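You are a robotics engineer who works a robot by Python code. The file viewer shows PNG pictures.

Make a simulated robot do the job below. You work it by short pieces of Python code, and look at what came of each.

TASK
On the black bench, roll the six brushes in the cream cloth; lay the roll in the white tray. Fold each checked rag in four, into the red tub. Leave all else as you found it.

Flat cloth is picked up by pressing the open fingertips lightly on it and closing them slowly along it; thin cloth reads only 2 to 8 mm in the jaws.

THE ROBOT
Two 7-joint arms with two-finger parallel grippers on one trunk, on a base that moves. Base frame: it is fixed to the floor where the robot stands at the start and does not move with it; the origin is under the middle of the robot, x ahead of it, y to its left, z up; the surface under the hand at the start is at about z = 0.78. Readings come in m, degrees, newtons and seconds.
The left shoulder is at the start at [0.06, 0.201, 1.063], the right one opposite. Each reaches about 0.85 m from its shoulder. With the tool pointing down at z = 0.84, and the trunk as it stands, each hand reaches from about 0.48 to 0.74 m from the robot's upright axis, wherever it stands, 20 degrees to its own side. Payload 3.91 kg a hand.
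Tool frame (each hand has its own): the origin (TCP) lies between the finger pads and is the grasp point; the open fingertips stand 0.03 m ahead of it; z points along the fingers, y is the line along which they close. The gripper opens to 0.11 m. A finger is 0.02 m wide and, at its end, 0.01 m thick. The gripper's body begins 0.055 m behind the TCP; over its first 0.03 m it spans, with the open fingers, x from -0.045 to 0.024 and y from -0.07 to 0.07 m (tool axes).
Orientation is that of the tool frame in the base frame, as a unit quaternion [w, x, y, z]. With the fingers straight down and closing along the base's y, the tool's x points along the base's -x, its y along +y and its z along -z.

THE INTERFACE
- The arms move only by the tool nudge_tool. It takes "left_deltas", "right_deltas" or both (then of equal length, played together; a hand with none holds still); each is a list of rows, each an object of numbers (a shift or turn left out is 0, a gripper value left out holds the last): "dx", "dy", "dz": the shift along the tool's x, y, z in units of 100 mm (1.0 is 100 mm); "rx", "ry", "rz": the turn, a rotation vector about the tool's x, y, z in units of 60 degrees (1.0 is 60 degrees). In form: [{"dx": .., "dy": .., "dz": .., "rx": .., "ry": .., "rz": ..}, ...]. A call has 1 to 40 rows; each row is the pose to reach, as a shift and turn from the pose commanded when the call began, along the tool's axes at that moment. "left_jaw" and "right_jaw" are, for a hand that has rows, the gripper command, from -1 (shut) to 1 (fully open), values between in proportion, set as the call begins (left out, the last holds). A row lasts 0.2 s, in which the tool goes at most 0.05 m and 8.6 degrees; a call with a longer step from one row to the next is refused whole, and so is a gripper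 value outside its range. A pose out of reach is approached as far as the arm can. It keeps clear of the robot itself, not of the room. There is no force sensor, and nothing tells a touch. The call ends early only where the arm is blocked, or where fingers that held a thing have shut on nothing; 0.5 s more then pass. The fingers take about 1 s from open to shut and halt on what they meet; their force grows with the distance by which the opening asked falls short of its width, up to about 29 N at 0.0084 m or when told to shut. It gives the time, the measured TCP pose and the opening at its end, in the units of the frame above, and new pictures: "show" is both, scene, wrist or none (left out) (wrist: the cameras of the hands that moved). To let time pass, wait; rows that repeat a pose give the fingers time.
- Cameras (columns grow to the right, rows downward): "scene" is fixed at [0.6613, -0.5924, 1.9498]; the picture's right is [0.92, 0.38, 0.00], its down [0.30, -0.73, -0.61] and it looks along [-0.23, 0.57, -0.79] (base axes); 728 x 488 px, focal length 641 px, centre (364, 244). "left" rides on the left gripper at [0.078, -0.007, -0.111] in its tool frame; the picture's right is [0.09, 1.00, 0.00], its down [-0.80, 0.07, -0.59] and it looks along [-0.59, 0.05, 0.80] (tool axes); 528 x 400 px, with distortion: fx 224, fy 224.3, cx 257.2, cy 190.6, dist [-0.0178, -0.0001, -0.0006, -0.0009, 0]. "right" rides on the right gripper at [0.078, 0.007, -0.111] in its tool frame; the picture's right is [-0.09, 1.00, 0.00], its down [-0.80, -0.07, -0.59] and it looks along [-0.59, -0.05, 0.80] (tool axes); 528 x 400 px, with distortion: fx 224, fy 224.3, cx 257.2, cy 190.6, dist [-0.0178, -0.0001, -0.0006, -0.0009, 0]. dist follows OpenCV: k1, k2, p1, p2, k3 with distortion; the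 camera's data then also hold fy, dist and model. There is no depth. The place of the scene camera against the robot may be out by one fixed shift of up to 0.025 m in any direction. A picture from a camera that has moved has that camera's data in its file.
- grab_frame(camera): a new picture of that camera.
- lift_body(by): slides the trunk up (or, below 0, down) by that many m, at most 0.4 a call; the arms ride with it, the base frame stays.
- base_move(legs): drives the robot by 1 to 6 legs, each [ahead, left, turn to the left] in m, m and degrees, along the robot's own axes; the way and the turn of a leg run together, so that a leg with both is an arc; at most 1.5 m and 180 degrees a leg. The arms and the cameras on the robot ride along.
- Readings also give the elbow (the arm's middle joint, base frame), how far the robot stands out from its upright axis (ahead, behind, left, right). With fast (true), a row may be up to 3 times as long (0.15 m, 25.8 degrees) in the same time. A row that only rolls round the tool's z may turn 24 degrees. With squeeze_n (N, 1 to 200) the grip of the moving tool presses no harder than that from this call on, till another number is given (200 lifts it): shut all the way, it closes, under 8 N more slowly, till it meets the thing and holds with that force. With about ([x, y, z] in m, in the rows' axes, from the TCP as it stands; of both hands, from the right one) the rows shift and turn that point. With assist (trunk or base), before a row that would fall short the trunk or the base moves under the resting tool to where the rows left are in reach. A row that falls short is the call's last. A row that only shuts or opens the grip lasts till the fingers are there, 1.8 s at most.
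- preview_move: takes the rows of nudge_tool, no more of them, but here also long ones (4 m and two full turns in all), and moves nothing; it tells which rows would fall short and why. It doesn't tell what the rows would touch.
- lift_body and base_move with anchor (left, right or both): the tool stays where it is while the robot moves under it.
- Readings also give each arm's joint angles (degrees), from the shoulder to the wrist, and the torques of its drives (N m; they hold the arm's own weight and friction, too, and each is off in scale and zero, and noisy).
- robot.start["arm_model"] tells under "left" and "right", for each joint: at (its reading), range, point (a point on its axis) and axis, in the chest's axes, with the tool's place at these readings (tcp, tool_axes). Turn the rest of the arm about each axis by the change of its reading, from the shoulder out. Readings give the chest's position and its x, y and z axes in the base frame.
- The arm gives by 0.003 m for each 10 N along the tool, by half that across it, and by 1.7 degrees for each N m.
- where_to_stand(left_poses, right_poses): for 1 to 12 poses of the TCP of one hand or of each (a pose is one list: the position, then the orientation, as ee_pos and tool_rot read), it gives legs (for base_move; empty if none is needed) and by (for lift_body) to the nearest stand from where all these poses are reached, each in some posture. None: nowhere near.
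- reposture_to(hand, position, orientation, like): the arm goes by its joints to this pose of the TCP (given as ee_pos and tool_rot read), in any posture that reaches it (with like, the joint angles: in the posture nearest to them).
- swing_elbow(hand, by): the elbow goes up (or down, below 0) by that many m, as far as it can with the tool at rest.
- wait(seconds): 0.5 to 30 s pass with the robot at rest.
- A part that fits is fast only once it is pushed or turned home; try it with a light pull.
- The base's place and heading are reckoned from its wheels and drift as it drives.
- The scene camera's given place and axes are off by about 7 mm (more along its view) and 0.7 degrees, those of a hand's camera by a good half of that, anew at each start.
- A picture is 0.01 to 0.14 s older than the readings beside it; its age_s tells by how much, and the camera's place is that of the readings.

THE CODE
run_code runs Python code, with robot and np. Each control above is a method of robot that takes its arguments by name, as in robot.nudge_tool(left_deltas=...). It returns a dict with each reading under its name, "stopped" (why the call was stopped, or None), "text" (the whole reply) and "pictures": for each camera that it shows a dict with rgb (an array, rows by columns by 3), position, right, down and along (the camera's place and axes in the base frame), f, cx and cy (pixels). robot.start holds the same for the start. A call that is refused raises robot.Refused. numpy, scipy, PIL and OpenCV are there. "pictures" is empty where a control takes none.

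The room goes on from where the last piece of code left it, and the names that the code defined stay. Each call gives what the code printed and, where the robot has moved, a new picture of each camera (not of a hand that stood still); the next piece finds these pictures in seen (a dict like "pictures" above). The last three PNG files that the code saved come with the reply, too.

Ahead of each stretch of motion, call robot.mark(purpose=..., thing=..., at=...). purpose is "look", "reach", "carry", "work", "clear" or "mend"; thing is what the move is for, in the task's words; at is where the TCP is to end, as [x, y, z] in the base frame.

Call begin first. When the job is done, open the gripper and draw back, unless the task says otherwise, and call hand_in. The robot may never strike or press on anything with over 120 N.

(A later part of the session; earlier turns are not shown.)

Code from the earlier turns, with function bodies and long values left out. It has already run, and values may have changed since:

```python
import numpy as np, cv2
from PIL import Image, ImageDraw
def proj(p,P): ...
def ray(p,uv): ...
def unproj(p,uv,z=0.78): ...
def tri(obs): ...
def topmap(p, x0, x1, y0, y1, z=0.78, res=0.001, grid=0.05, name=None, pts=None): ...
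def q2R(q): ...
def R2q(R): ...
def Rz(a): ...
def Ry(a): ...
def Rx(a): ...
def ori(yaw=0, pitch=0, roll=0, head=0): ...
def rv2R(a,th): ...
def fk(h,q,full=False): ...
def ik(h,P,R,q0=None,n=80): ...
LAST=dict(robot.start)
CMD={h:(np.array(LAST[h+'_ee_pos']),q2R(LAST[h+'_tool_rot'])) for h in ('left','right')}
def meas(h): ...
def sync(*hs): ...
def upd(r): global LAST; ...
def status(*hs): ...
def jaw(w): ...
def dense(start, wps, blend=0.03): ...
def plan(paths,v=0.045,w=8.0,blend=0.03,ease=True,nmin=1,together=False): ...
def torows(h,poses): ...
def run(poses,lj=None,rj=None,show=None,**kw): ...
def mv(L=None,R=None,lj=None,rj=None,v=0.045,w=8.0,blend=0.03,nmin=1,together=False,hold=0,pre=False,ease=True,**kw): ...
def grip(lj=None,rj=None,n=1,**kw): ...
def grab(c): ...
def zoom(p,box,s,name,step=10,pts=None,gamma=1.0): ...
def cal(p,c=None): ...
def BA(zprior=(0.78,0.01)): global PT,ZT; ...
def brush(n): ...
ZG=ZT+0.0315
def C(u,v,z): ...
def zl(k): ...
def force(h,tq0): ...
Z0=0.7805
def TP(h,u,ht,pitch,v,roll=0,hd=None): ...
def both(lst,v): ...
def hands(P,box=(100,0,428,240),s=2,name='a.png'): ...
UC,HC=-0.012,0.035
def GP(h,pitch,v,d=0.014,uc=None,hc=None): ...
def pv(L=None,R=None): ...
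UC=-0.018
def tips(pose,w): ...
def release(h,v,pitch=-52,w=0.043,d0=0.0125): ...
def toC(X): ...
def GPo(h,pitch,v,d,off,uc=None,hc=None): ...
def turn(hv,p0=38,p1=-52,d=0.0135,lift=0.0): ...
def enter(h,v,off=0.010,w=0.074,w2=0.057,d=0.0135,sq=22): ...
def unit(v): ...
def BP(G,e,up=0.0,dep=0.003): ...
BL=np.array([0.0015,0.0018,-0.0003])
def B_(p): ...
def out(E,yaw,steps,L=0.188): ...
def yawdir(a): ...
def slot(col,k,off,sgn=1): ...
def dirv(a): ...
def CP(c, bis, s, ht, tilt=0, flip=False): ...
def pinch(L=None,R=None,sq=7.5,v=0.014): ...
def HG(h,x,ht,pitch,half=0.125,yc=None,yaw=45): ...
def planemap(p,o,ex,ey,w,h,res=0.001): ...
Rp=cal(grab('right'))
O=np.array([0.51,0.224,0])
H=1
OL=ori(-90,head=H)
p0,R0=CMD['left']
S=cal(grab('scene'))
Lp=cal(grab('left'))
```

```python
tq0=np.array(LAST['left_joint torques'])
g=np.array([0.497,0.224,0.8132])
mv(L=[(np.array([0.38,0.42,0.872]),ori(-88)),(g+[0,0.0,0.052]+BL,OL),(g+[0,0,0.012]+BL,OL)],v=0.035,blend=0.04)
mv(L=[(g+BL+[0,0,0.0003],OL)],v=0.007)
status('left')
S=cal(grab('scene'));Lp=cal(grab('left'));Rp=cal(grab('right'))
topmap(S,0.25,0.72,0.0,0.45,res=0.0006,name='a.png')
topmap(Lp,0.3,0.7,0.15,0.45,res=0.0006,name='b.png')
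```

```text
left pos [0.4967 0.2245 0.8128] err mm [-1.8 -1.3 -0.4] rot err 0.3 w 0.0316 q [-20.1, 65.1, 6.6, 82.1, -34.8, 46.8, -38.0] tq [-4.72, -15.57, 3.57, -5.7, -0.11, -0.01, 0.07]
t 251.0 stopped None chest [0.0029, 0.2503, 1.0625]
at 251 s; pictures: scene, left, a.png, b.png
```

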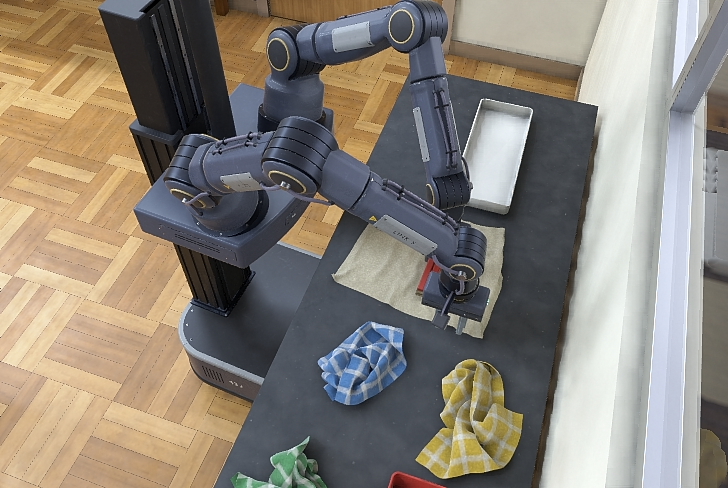

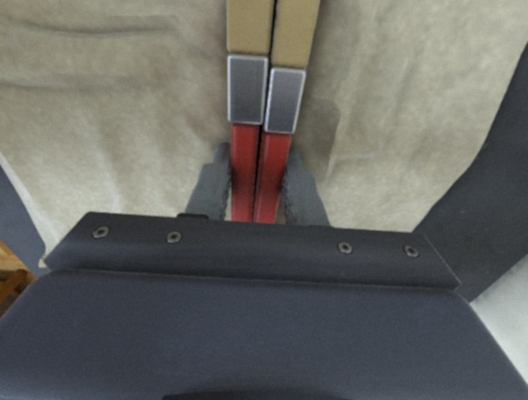

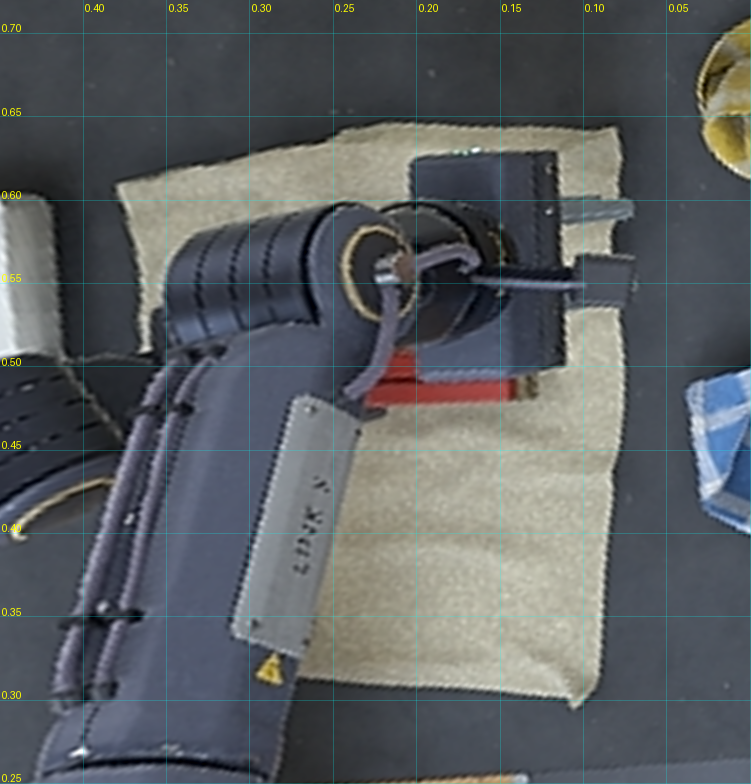

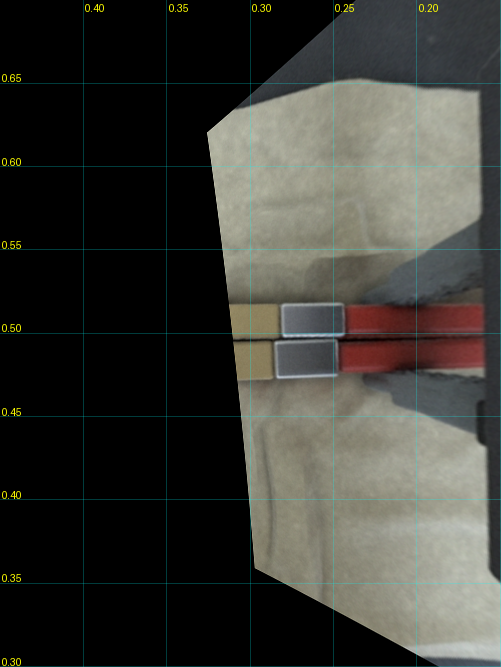

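```python
robot.mark(purpose='clear',thing='six brushes',at=[0.497,0.224,0.86])
p0,R0=CMD['left']
run({'left':[(p0,R0)]*3+[(p0+[0,0,z],R0) for z in (0.006,0.022,0.042)]},lj=0.046)
robot.mark(purpose='reach',thing='cream cloth',at=[0.607,0.312,0.83])
VP=0.088
def FP(h,x,y,ht,pitch=0,hd=None):
    o=ori(-90 if h=='left' else 90,pitch,0,H if hd is None else hd)
    return (np.array([x,y,Z0+ht])-o[:,2]*0.03+(BL if h=='left' else np.array([0.0007,0.0007,0])),o)
mv(L=[FP('left',0.53,0.26,0.056),FP('left',0.606,0.312,0.045),FP('left',0.606,0.312,0.02)],R=[FP('right',0.60,0.06,0.075),FP('right',0.623,0.136,0.045),FP('right',0.623,0.136,0.02)],lj=0.03,rj=0.03,v=0.035,together=True)
status()
S=cal(grab('scene'));Lp=cal(grab('left'));Rp=cal(grab('right'))
topmap(Lp,0.42,0.70,0.2,0.42,res=0.0004,name='a.png',grid=0.02)
topmap(Rp,0.42,0.70,0.03,0.25,res=0.0004,name='b.png',grid=0.02)
```

```text
left pos [0.6058 0.312  0.8299] err mm [-1.7 -1.8 -0.3] rot err 0.3 w 0.0312 q [-8.3, 68.5, 8.5, 60.9, -32.6, 59.7, -57.9] tq [-5.26, -16.52, 2.93, -6.56, -0.09, -0.06, 0.06]
right pos [0.6231 0.1366 0.8304] err mm [-0.6 -0.1 -0.1] rot err 0.3 w 0.03 q [-8.7, 67.8, -2.2, 57.9, -20.7, 58.8, -72.0] tq [-6.76, -19.63, 1.11, -5.15, -0.03, -0.01, -0.05]
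t 256.3 stopped None chest [0.0033, 0.2509, 1.0625]
at 256 s; pictures: scene, right, left, a.png, b.png
```

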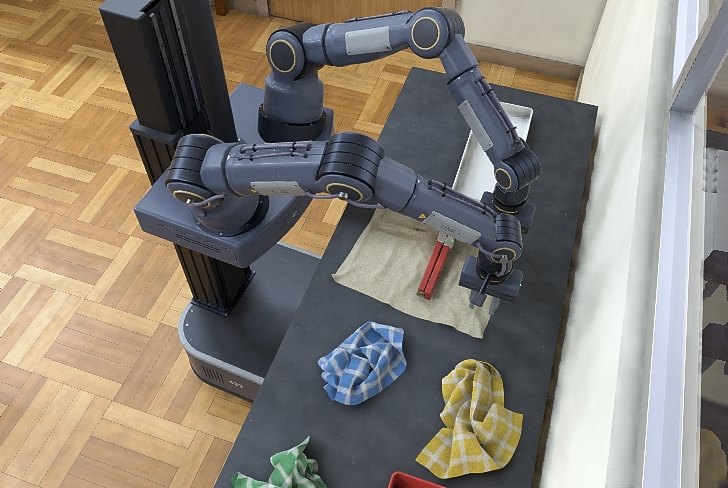

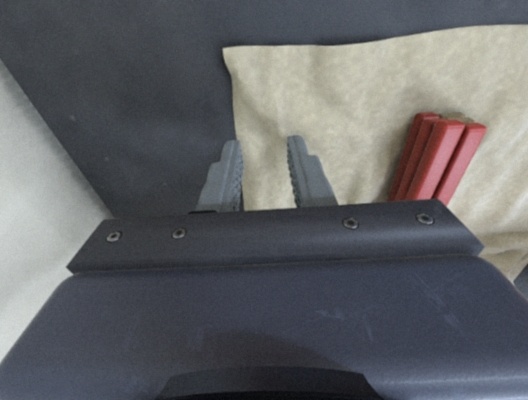

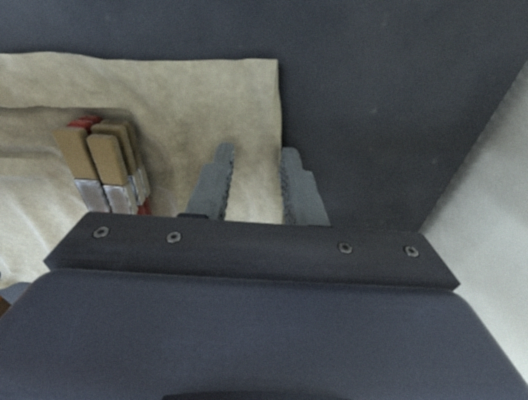

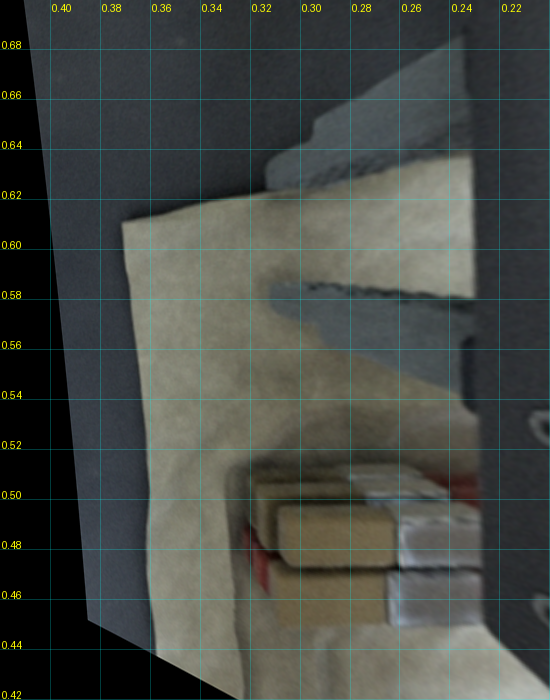

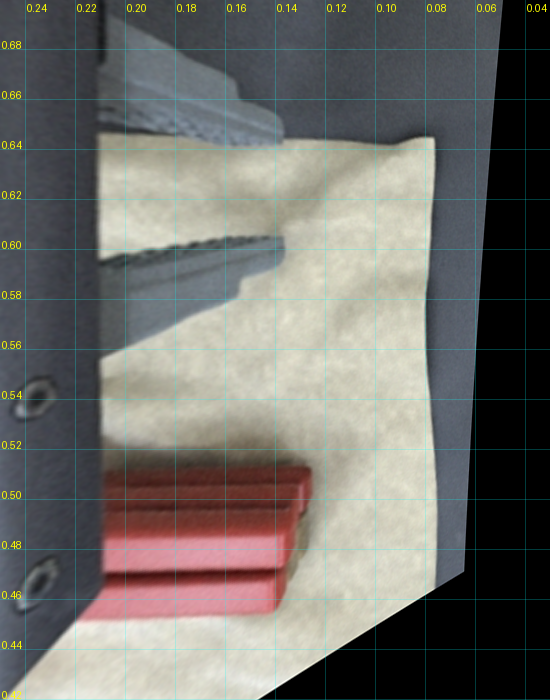

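```python
robot.mark(purpose='reach',thing='cream cloth',at=[0.602,0.312,0.809])
pinch(FP('left',0.602,0.312,-0.0013),FP('right',0.623,0.136,-0.0015))
status()
S=cal(grab('scene'));Lp=cal(grab('left'));Rp=cal(grab('right'))
topmap(Lp,0.42,0.70,0.2,0.42,res=0.0004,name='a.png',grid=0.02)
topmap(Rp,0.42,0.70,0.03,0.25,res=0.0004,name='b.png',grid=0.02)
hands({'left':Lp,'right':Rp},(150,20,380,230),3,'c.png')
```

```text
left pos [0.6023 0.3118 0.811 ] err mm [-1.2 -2.   2.1] rot err 0.3 w 0.0293 q [-7.9, 69.9, 7.9, 61.9, -33.1, 56.9, -57.1] tq [-4.28, -14.39, 2.37, -5.65, -0.06, 0.06, 0.01]
right pos [0.623  0.1363 0.8103] err mm [-0.7 -0.4  1.3] rot err 0.2 w 0.03 q [-8.1, 70.0, -2.4, 57.3, -21.0, 57.0, -71.9] tq [-6.5, -17.34, 0.91, -4.51, 0.05, -0.03, -0.04]
t 257.9 stopped None chest [0.0027, 0.2508, 1.0625]
widths 0.002 0.002
left pos [0.6018 0.3118 0.8113] err mm [-1.7 -2.   2.4] rot err 0.2 w 0.002 q [-7.9, 69.8, 8.0, 62.0, -33.0, 56.9, -57.3] tq [-4.19, -14.96, 2.34, -5.06, -0.11, -0.16, 0.02]
right pos [0.6232 0.1368 0.8103] err mm [-0.5  0.1  1.3] rot err 0.1 w 0.002 q [-8.2, 70.1, -2.4, 57.3, -21.0, 57.0, -71.9] tq [-6.16, -18.03, 0.67, -4.34, -0.09, 0.09, -0.03]
t 261.0 stopped None chest [0.0028, 0.251, 1.0625]
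at 261 s; pictures: scene, right, left, a.png, b.png, c.png
```

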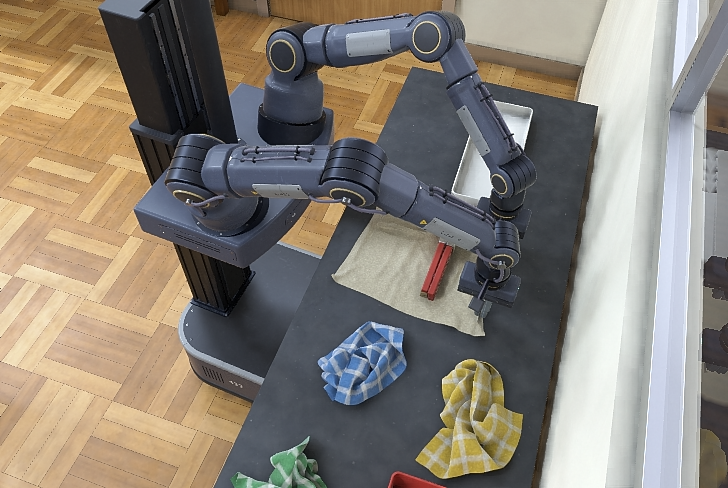

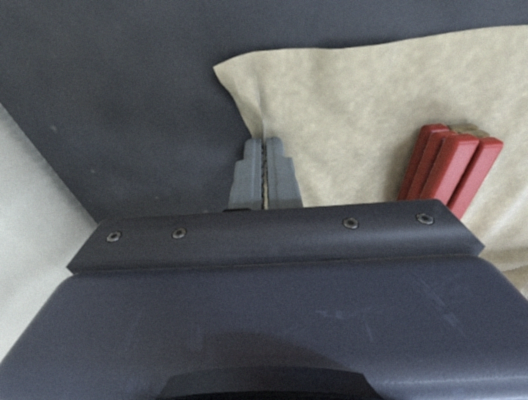

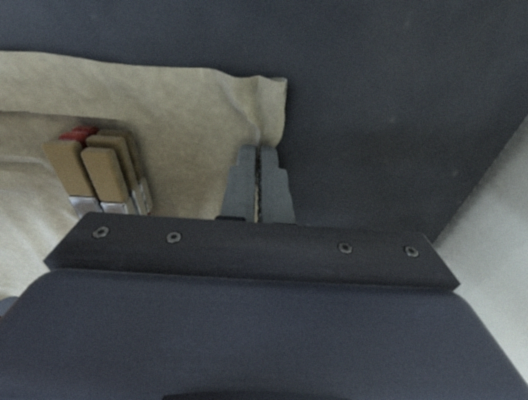

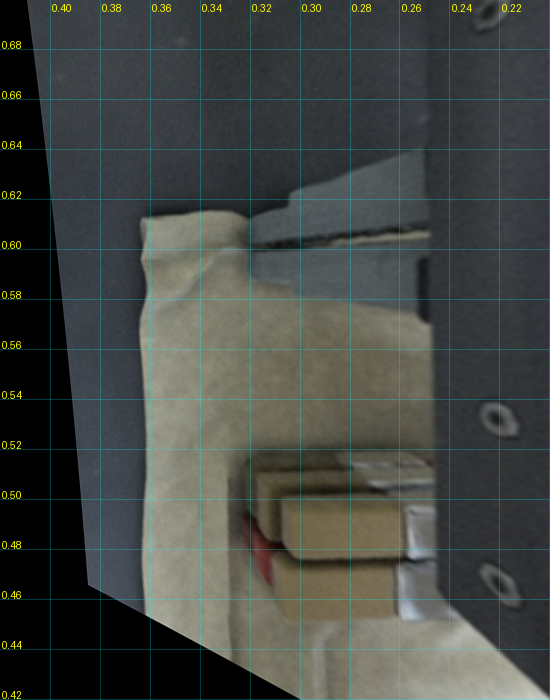

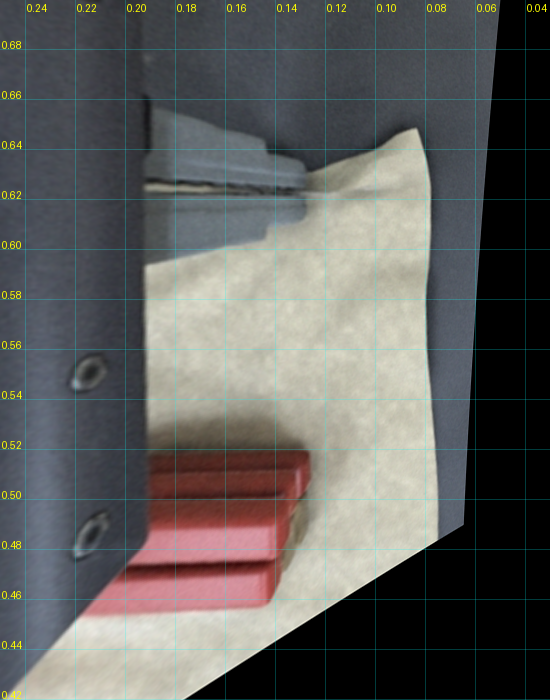

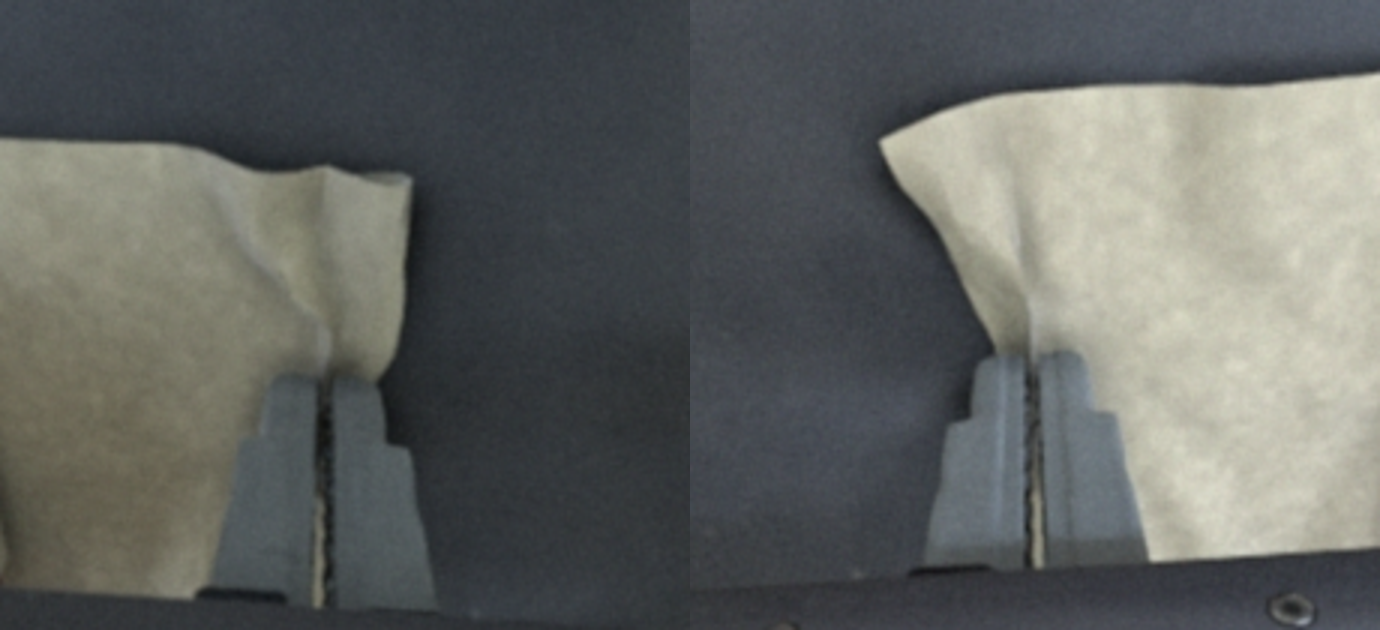

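```python
robot.mark(purpose='work',thing='cream cloth',at=[0.447,0.312,0.825])
LL=[(0.599,0.02,0),(0.579,0.058,-8),(0.546,0.077,-18),(0.515,0.080,-28),(0.487,0.068,-38),(0.470,0.045,-45),(0.468,0.024,-48)]
RL=[(0.618,0.025,0),(0.592,0.071,-8),(0.553,0.096,-18),(0.513,0.100,-28),(0.477,0.084,-38),(0.458,0.048,-45),(0.465,0.016,-48)]
Lw=[FP('left',x,0.312,h,p) for x,h,p in LL];Rw=[FP('right',x,0.136,h,p) for x,h,p in RL]
mv(L=Lw,R=Rw,v=0.022,w=6,blend=0.012,together=True,pre=True)
mv(L=Lw,R=Rw,v=0.022,w=6,blend=0.012,together=True)
status()
S=cal(grab('scene'));Lp=cal(grab('left'));Rp=cal(grab('right'))
zoom(S,(320,190,520,350),5,'a.png',0)
hands({'left':Lp,'right':Rp},(100,0,428,240),2,'c.png')
```

```text
15 rows: every row is in reach
left pos [0.4458 0.3123 0.8249] err mm [-1.4 -1.1  0.6] rot err 0.2 w 0.002 q [-17.2, 60.7, 5.8, 127.4, -142.0, 60.9, 65.0] tq [-2.79, -10.6, 1.62, -0.66, -0.2, 0.47, 0.02]
right pos [0.442  0.1362 0.8171] err mm [-1.4 -0.1  0.5] rot err 0.5 w 0.002 q [-62.6, 84.8, -52.1, 131.7, -3.7, -47.4, -34.6] tq [-3.18, -12.69, -4.55, 0.64, 0.49, -0.39, -0.06]
t 265.5 stopped None chest [0.0018, 0.2514, 1.0632]
at 266 s; pictures: scene, right, left, a.png, c.png
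```

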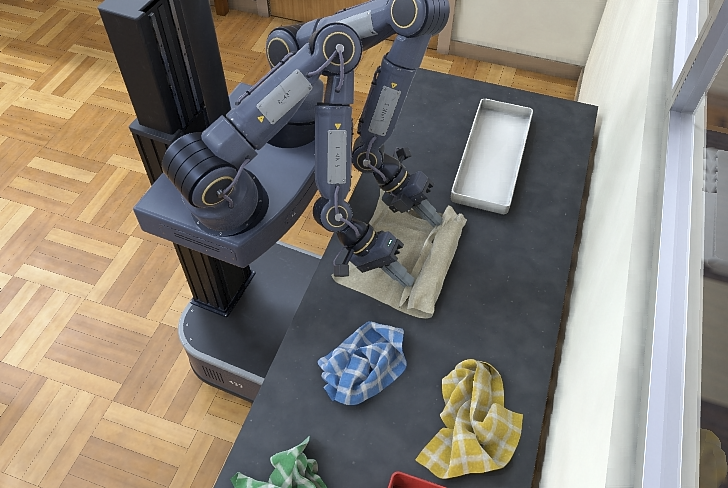

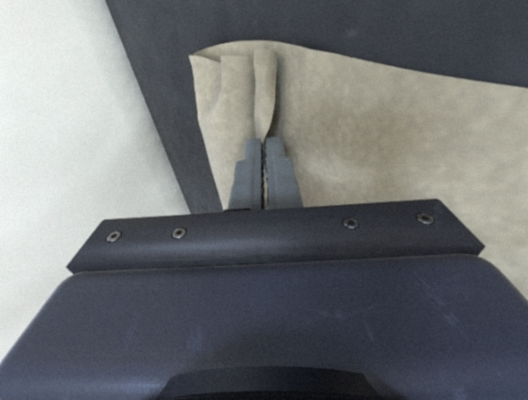

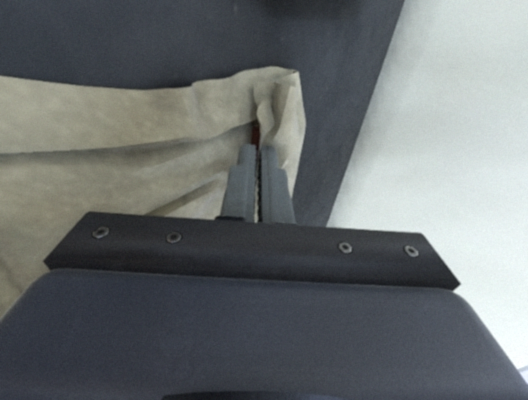

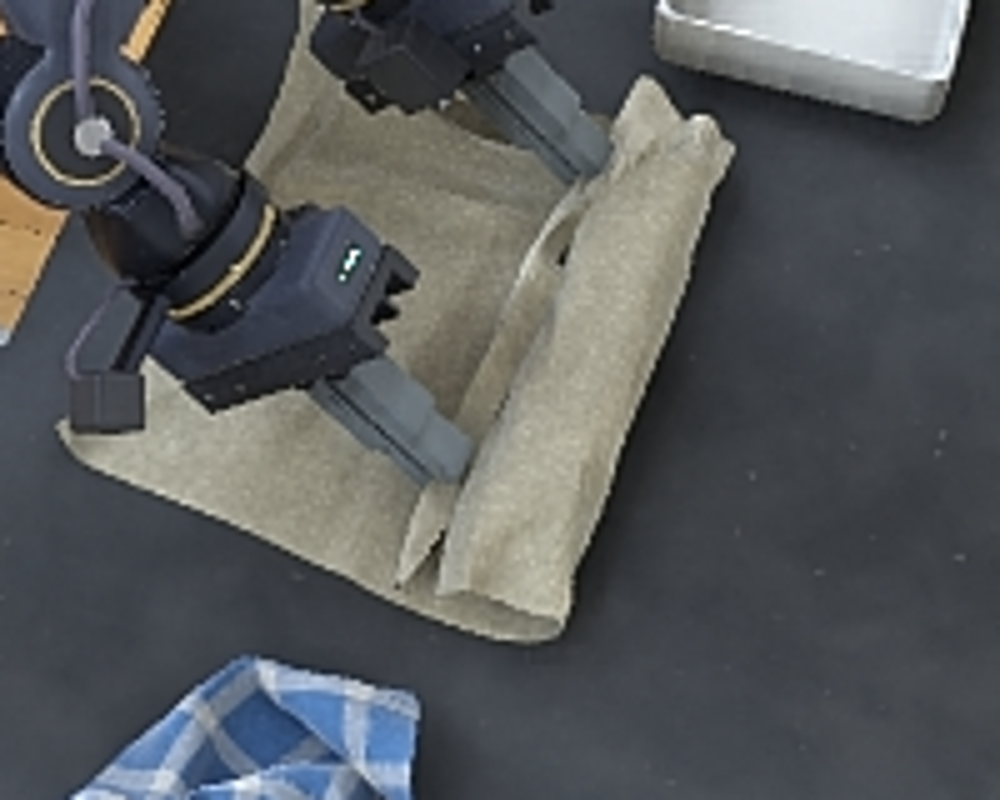

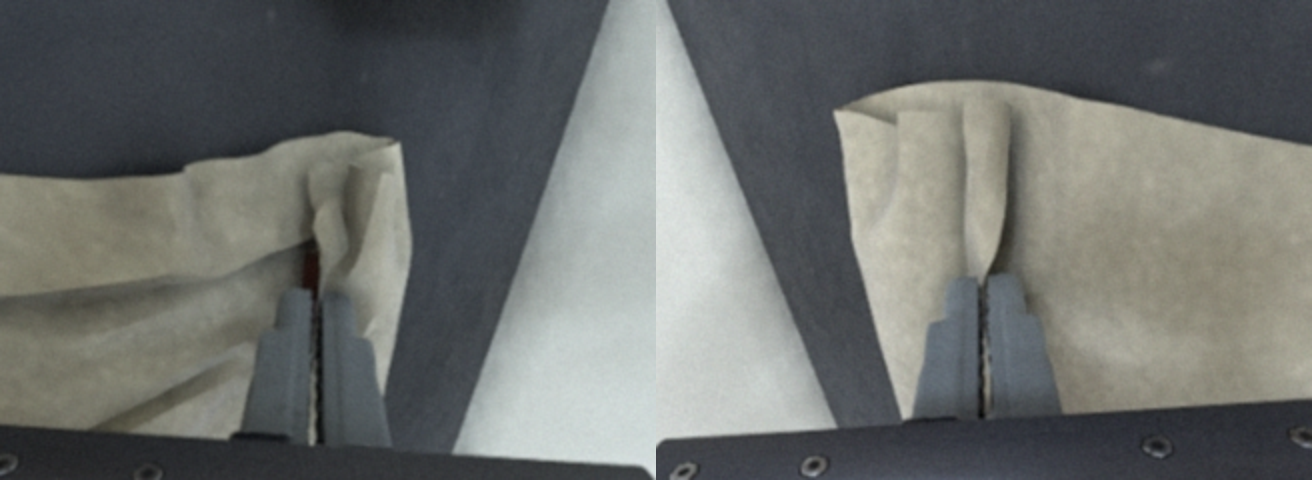

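```python
robot.mark(purpose='work',thing='cream cloth',at=[0.447,0.312,0.815])
mv(L=[FP('left',0.468,0.312,0.013,-46)],R=[FP('right',0.467,0.136,0.010,-46)],v=0.008,together=True)
robot.mark(purpose='clear',thing='cream cloth',at=[0.40,0.312,0.86])
def back(h,ds):
    p,R=CMD[h];return [(p-R[:,2]*d,R) for d in ds]
run({h:back(h,[0,0,0,0.004,0.014,0.03,0.045]) for h in('left','right')},lj=0.016,rj=0.016)
status()
S=cal(grab('scene'));Lp=cal(grab('left'));Rp=cal(grab('right'))
zoom(S,(320,190,520,350),5,'a.png',0)
topmap(Lp,0.26,0.58,0.2,0.42,res=0.0005,name='b.png',grid=0.02)
topmap(Rp,0.26,0.58,0.03,0.25,res=0.0005,name='c.png',grid=0.02)
```

```text
left pos [0.414  0.312  0.8449] err mm [-1.6 -0.9 -0.4] rot err 0.3 w 0.016 q [-19.3, 56.4, 8.4, 133.1, -137.0, 60.9, 64.6] tq [-2.9, -10.07, 2.18, -1.31, -0.34, 0.51, -0.06]
right pos [0.4128 0.1362 0.843 ] err mm [-1.   0.4  0.4] rot err 0.1 w 0.016 q [-67.1, 78.7, -53.2, 137.9, -6.3, -45.0, -35.2] tq [-2.3, -10.77, -3.87, 0.26, 0.47, -0.55, -0.05]
t 269.1 stopped None chest [0.0017, 0.2514, 1.0631]
at 269 s; pictures: scene, right, left, a.png, b.png, c.png
```

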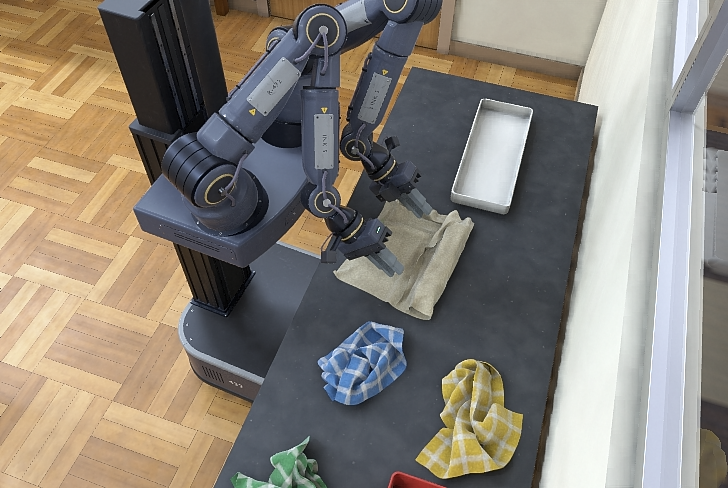

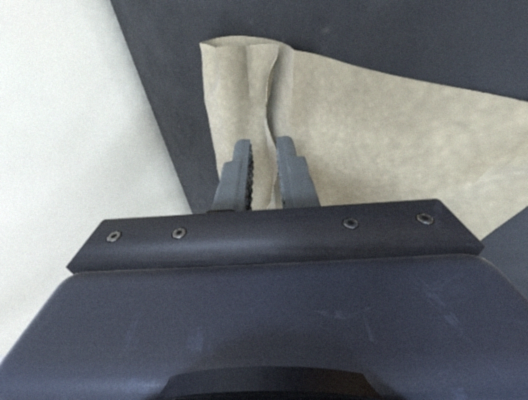

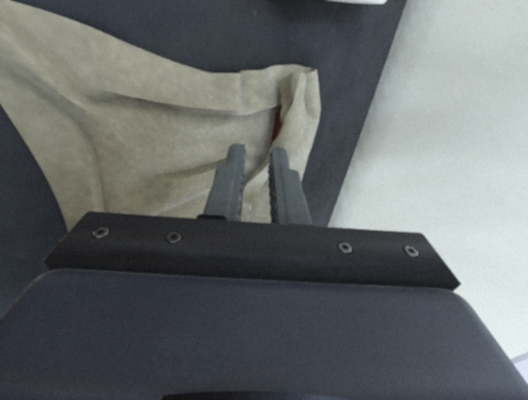

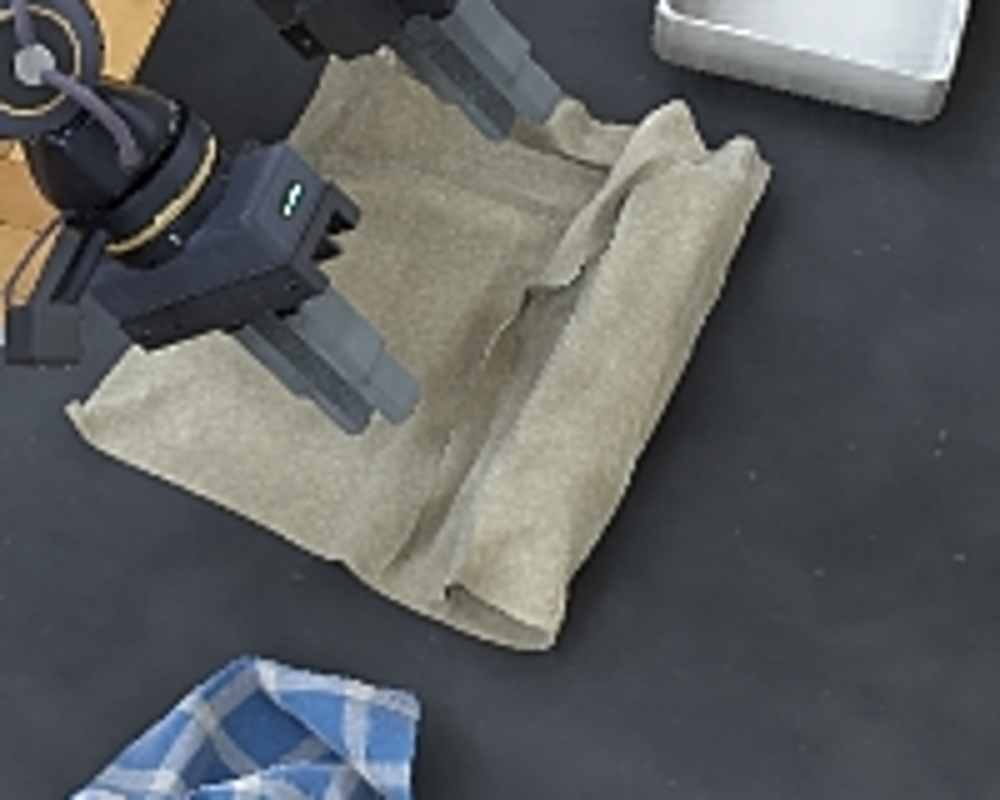

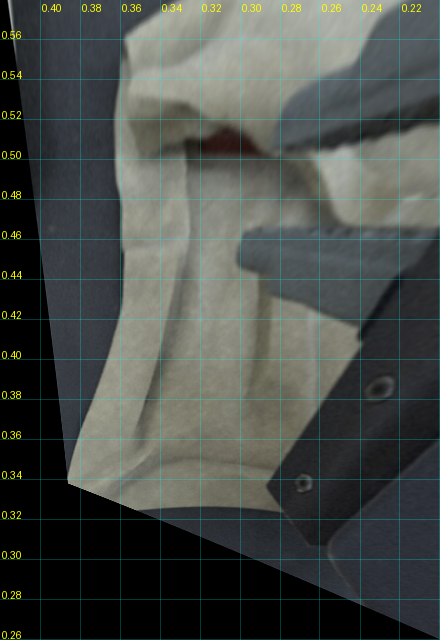

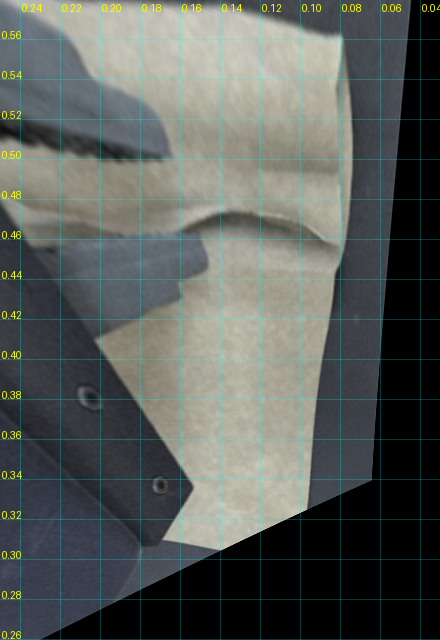

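```python
topmap(S,0.26,0.58,0.04,0.42,res=0.0004,name='a.png',grid=0.02)
topmap(S,0.40,0.58,0.04,0.42,z=0.812,res=0.0004,name='b.png',grid=0.02)
for h,y,x in(('left',0.312,0.343),('right',0.136,0.324)):
    pass
Lw=[FP('left',0.385,0.312,0.05,-22),FP('left',0.343,0.312,0.035,0),FP('left',0.343,0.312,0.0,0)]
Rw=[FP('right',0.375,0.136,0.05,-22),FP('right',0.324,0.136,0.035,0),FP('right',0.324,0.136,0.0,0)]
mv(L=Lw,R=Rw,together=True,pre=True)
```

```text
8 rows: every row is in reach
at 269 s; pictures: scene, a.png, b.png
```

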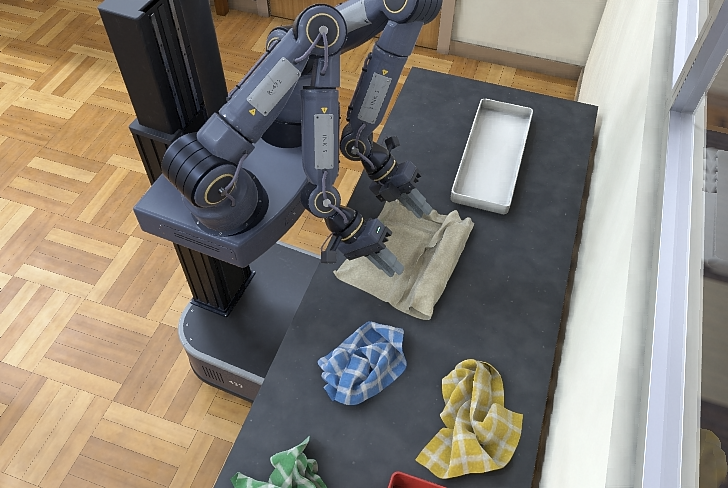

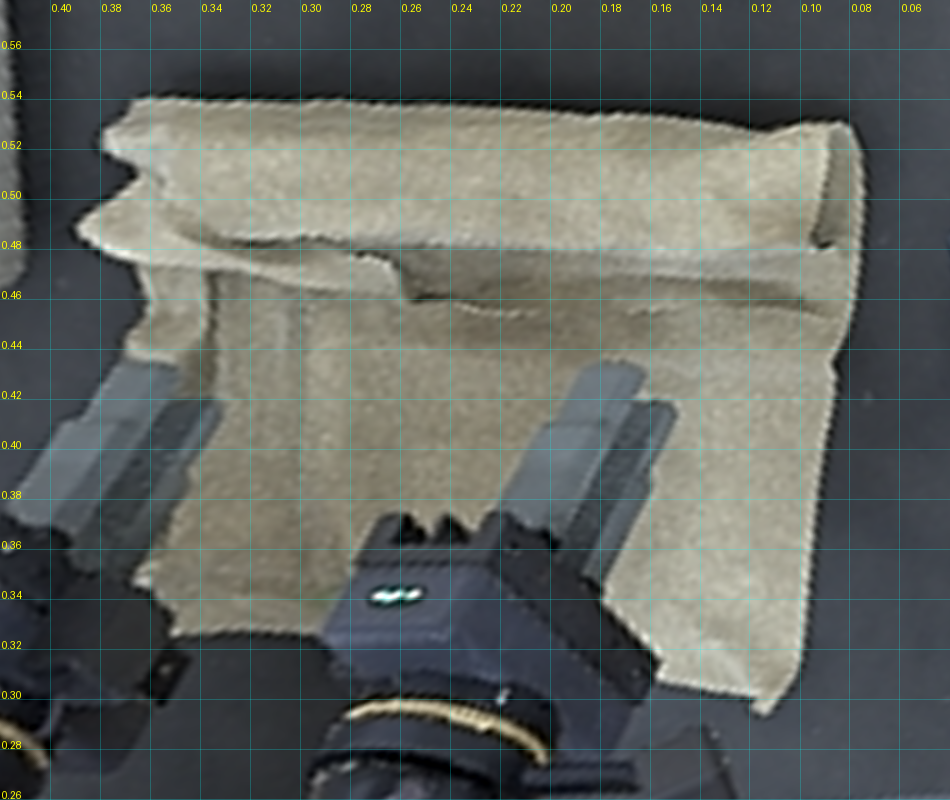

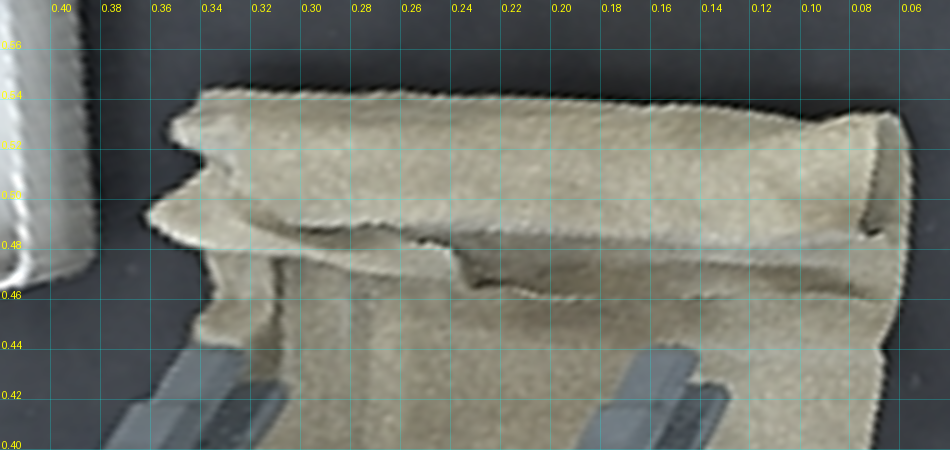

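```python
robot.mark(purpose='reach',thing='cream cloth',at=[0.345,0.325,0.83])
Lw=[FP('left',0.385,0.318,0.05,-22),FP('left',0.345,0.325,0.035,-2),FP('left',0.345,0.325,0.018,0)]
Rw=[FP('right',0.375,0.145,0.05,-22),FP('right',0.326,0.155,0.035,-2),FP('right',0.326,0.155,0.018,0)]
mv(L=Lw,R=Rw,together=True,lj=0.03,rj=0.03,v=0.03,w=7.5,blend=0.015)
status()
S=cal(grab('scene'));Lp=cal(grab('left'));Rp=cal(grab('right'))
topmap(Lp,0.28,0.56,0.22,0.44,res=0.0004,name='a.png',grid=0.02)
topmap(Rp,0.28,0.56,0.04,0.26,res=0.0004,name='b.png',grid=0.02)
```

```text
left pos [0.3455 0.3252 0.8274] err mm [-1.  -1.6 -0.8] rot err 0.4 w 0.03 q [-8.0, 47.1, 14.7, 123.1, -61.9, 34.0, -11.3] tq [-3.55, -10.97, 3.09, -2.03, -0.11, -0.05, 0.08]
right pos [0.3253 0.1558 0.8285] err mm [-1.4  0.1  0. ] rot err 0.3 w 0.03 q [-30.9, 44.7, -13.3, 127.9, -32.6, 17.9, -38.9] tq [-4.0, -11.05, -0.15, -1.44, -0.03, -0.08, -0.02]
t 271.1 stopped None chest [0.002, 0.2512, 1.0632]
at 271 s; pictures: scene, right, left, a.png, b.png
```

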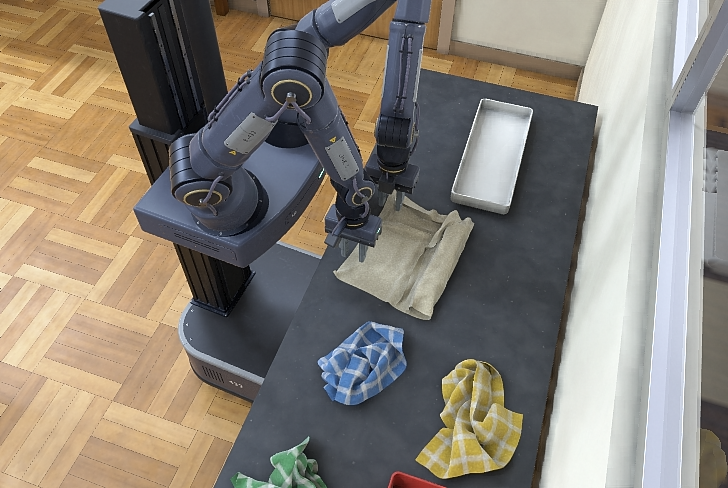

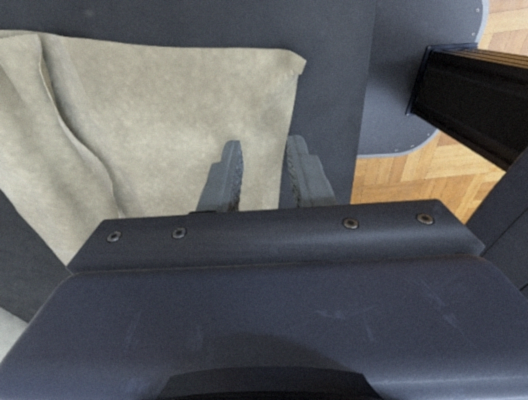

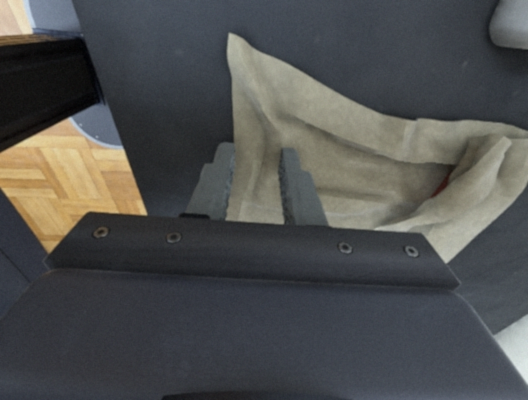

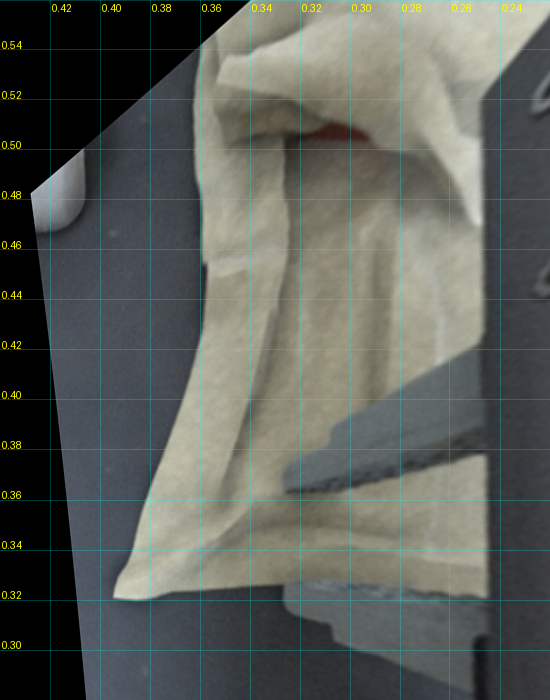

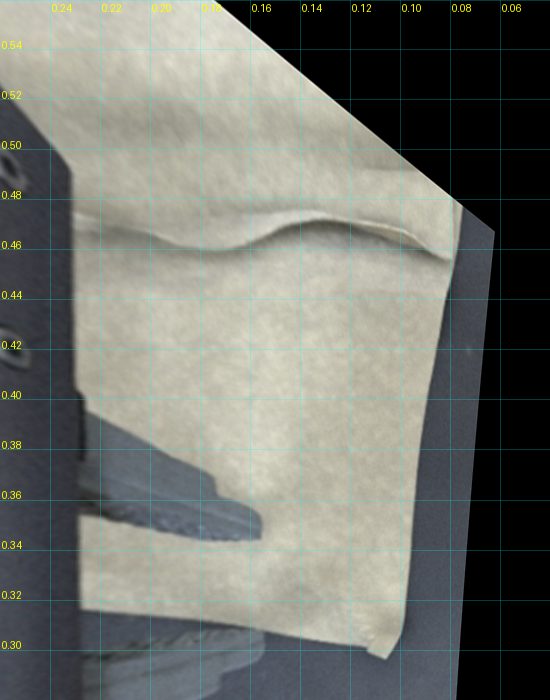

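```python
robot.mark(purpose='reach',thing='cream cloth',at=[0.346,0.325,0.809])
pinch(FP('left',0.346,0.325,-0.0010),FP('right',0.330,0.155,-0.0015))
status()
S=cal(grab('scene'));Lp=cal(grab('left'));Rp=cal(grab('right'))
topmap(S,0.26,0.58,0.04,0.42,res=0.0004,name='a.png',grid=0.02)
hands({'left':Lp,'right':Rp},(150,20,380,230),3,'c.png')
```

```text
left pos [0.3458 0.3255 0.811 ] err mm [-1.7 -1.3  1.8] rot err 0.4 w 0.03 q [-8.9, 49.9, 12.2, 122.5, -65.0, 31.6, -8.8] tq [-2.7, -10.14, 2.81, -2.27, -0.07, -0.03, 0.05]
right pos [0.3292 0.1553 0.8107] err mm [-1.5 -0.4  1.7] rot err 0.2 w 0.03 q [-30.3, 48.6, -14.3, 126.6, -33.4, 15.1, -38.6] tq [-2.75, -9.68, 0.31, -1.9, 0.02, -0.28, -0.09]
t 272.1 stopped None chest [0.0014, 0.2511, 1.0635]
widths 0.0023 0.002
left pos [0.3463 0.3254 0.8109] err mm [-1.2 -1.4  1.7] rot err 0.2 w 0.0023 q [-8.8, 49.9, 12.3, 122.4, -64.7, 31.7, -8.8] tq [-2.76, -8.76, 1.64, -0.56, 0.03, 0.1, 0.01]
right pos [0.33   0.1553 0.8107] err mm [-0.7 -0.4  1.7] rot err 0.2 w 0.002 q [-29.8, 48.4, -14.0, 126.5, -33.3, 15.2, -38.8] tq [-3.01, -10.09, -0.18, -1.44, 0.0, 0.06, -0.06]
t 274.6 stopped None chest [0.0016, 0.2511, 1.0632]
at 275 s; pictures: scene, right, left, a.png, c.png
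```

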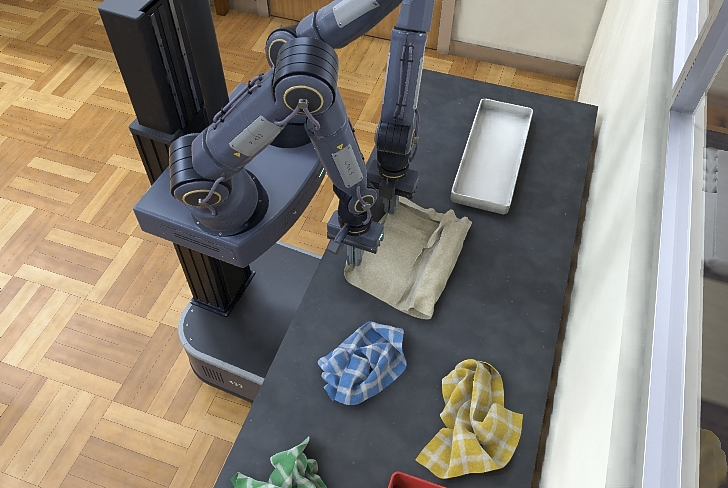

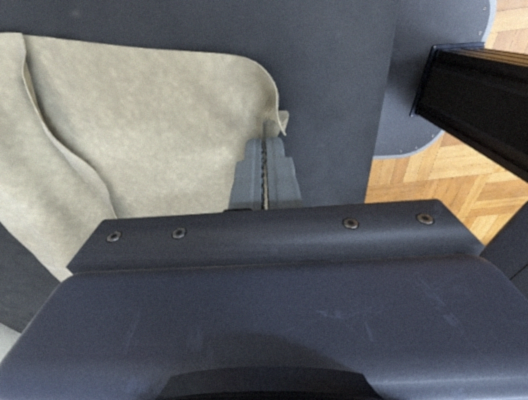

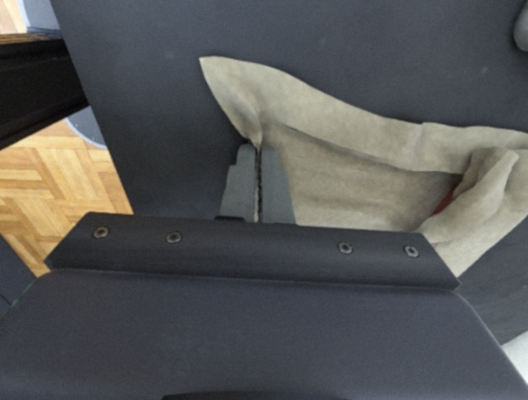

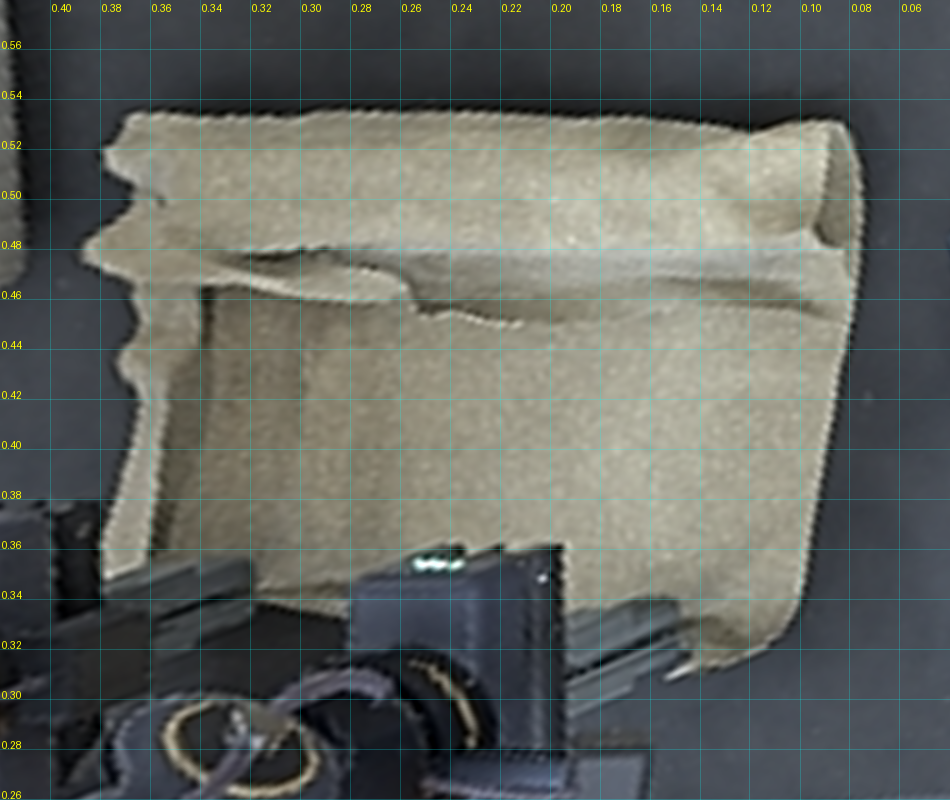

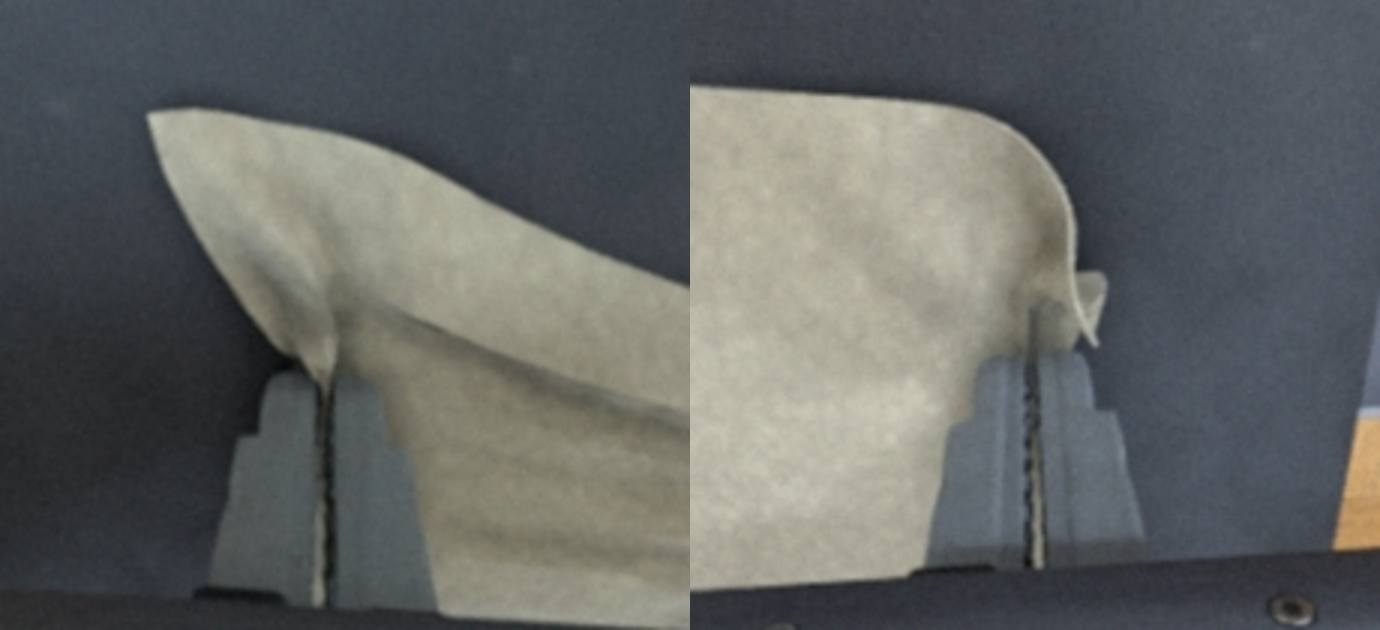

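```python
def invol(x0,Lr,y0,y1,h,xb,pend,hend=0.014,slack=0.006,ht=0.033):
    pts=[]
    r=Lr-slack
    for a in (170,150,130,110,90): pts.append((x0+r*np.cos(np.radians(a)),r*np.sin(np.radians(a))))
    r2=r-ht
    for a in (68,45,22): pts.append((x0+r2*np.cos(np.radians(a)),ht+r2*np.sin(np.radians(a))))
    r3=r2-(xb-x0)
    pts.append((xb+r3,ht));pts.append((xb+np.sqrt(r3**2-(ht-hend)**2)-0.003,hend))
    f=np.linspace(0.05,1,len(pts))
    return [FP(h,x,y0+(y1-y0)*min(1,1.6*k),z,pend*k) for (x,z),k in zip(pts,f)],pts
Lw,pl=invol(0.491,0.145,0.325,0.308,'left',0.533,22)
Rw,pr=invol(0.485,0.155,0.155,0.138,'right',0.529,22)
print(np.round(pl,3),np.round(pr,3))
r=mv(L=Lw,R=Rw,v=0.026,w=6,blend=0.015,together=True,pre=True)
```

```text
[[0.354 0.024]
 [0.371 0.069]
 [0.402 0.106]
 [0.443 0.131]
 [0.491 0.139]
 [0.531 0.131]
 [0.566 0.108]
 [0.589 0.073]
 [0.597 0.033]
 [0.591 0.014]] [[0.338 0.026]
 [0.356 0.074]
 [0.389 0.114]
 [0.434 0.14 ]
 [0.485 0.149]
 [0.528 0.141]
 [0.567 0.115]
 [0.593 0.076]
 [0.601 0.033]
 [0.595 0.014]]
18 rows: every row is in reach
at 275 s; pictures: scene
```

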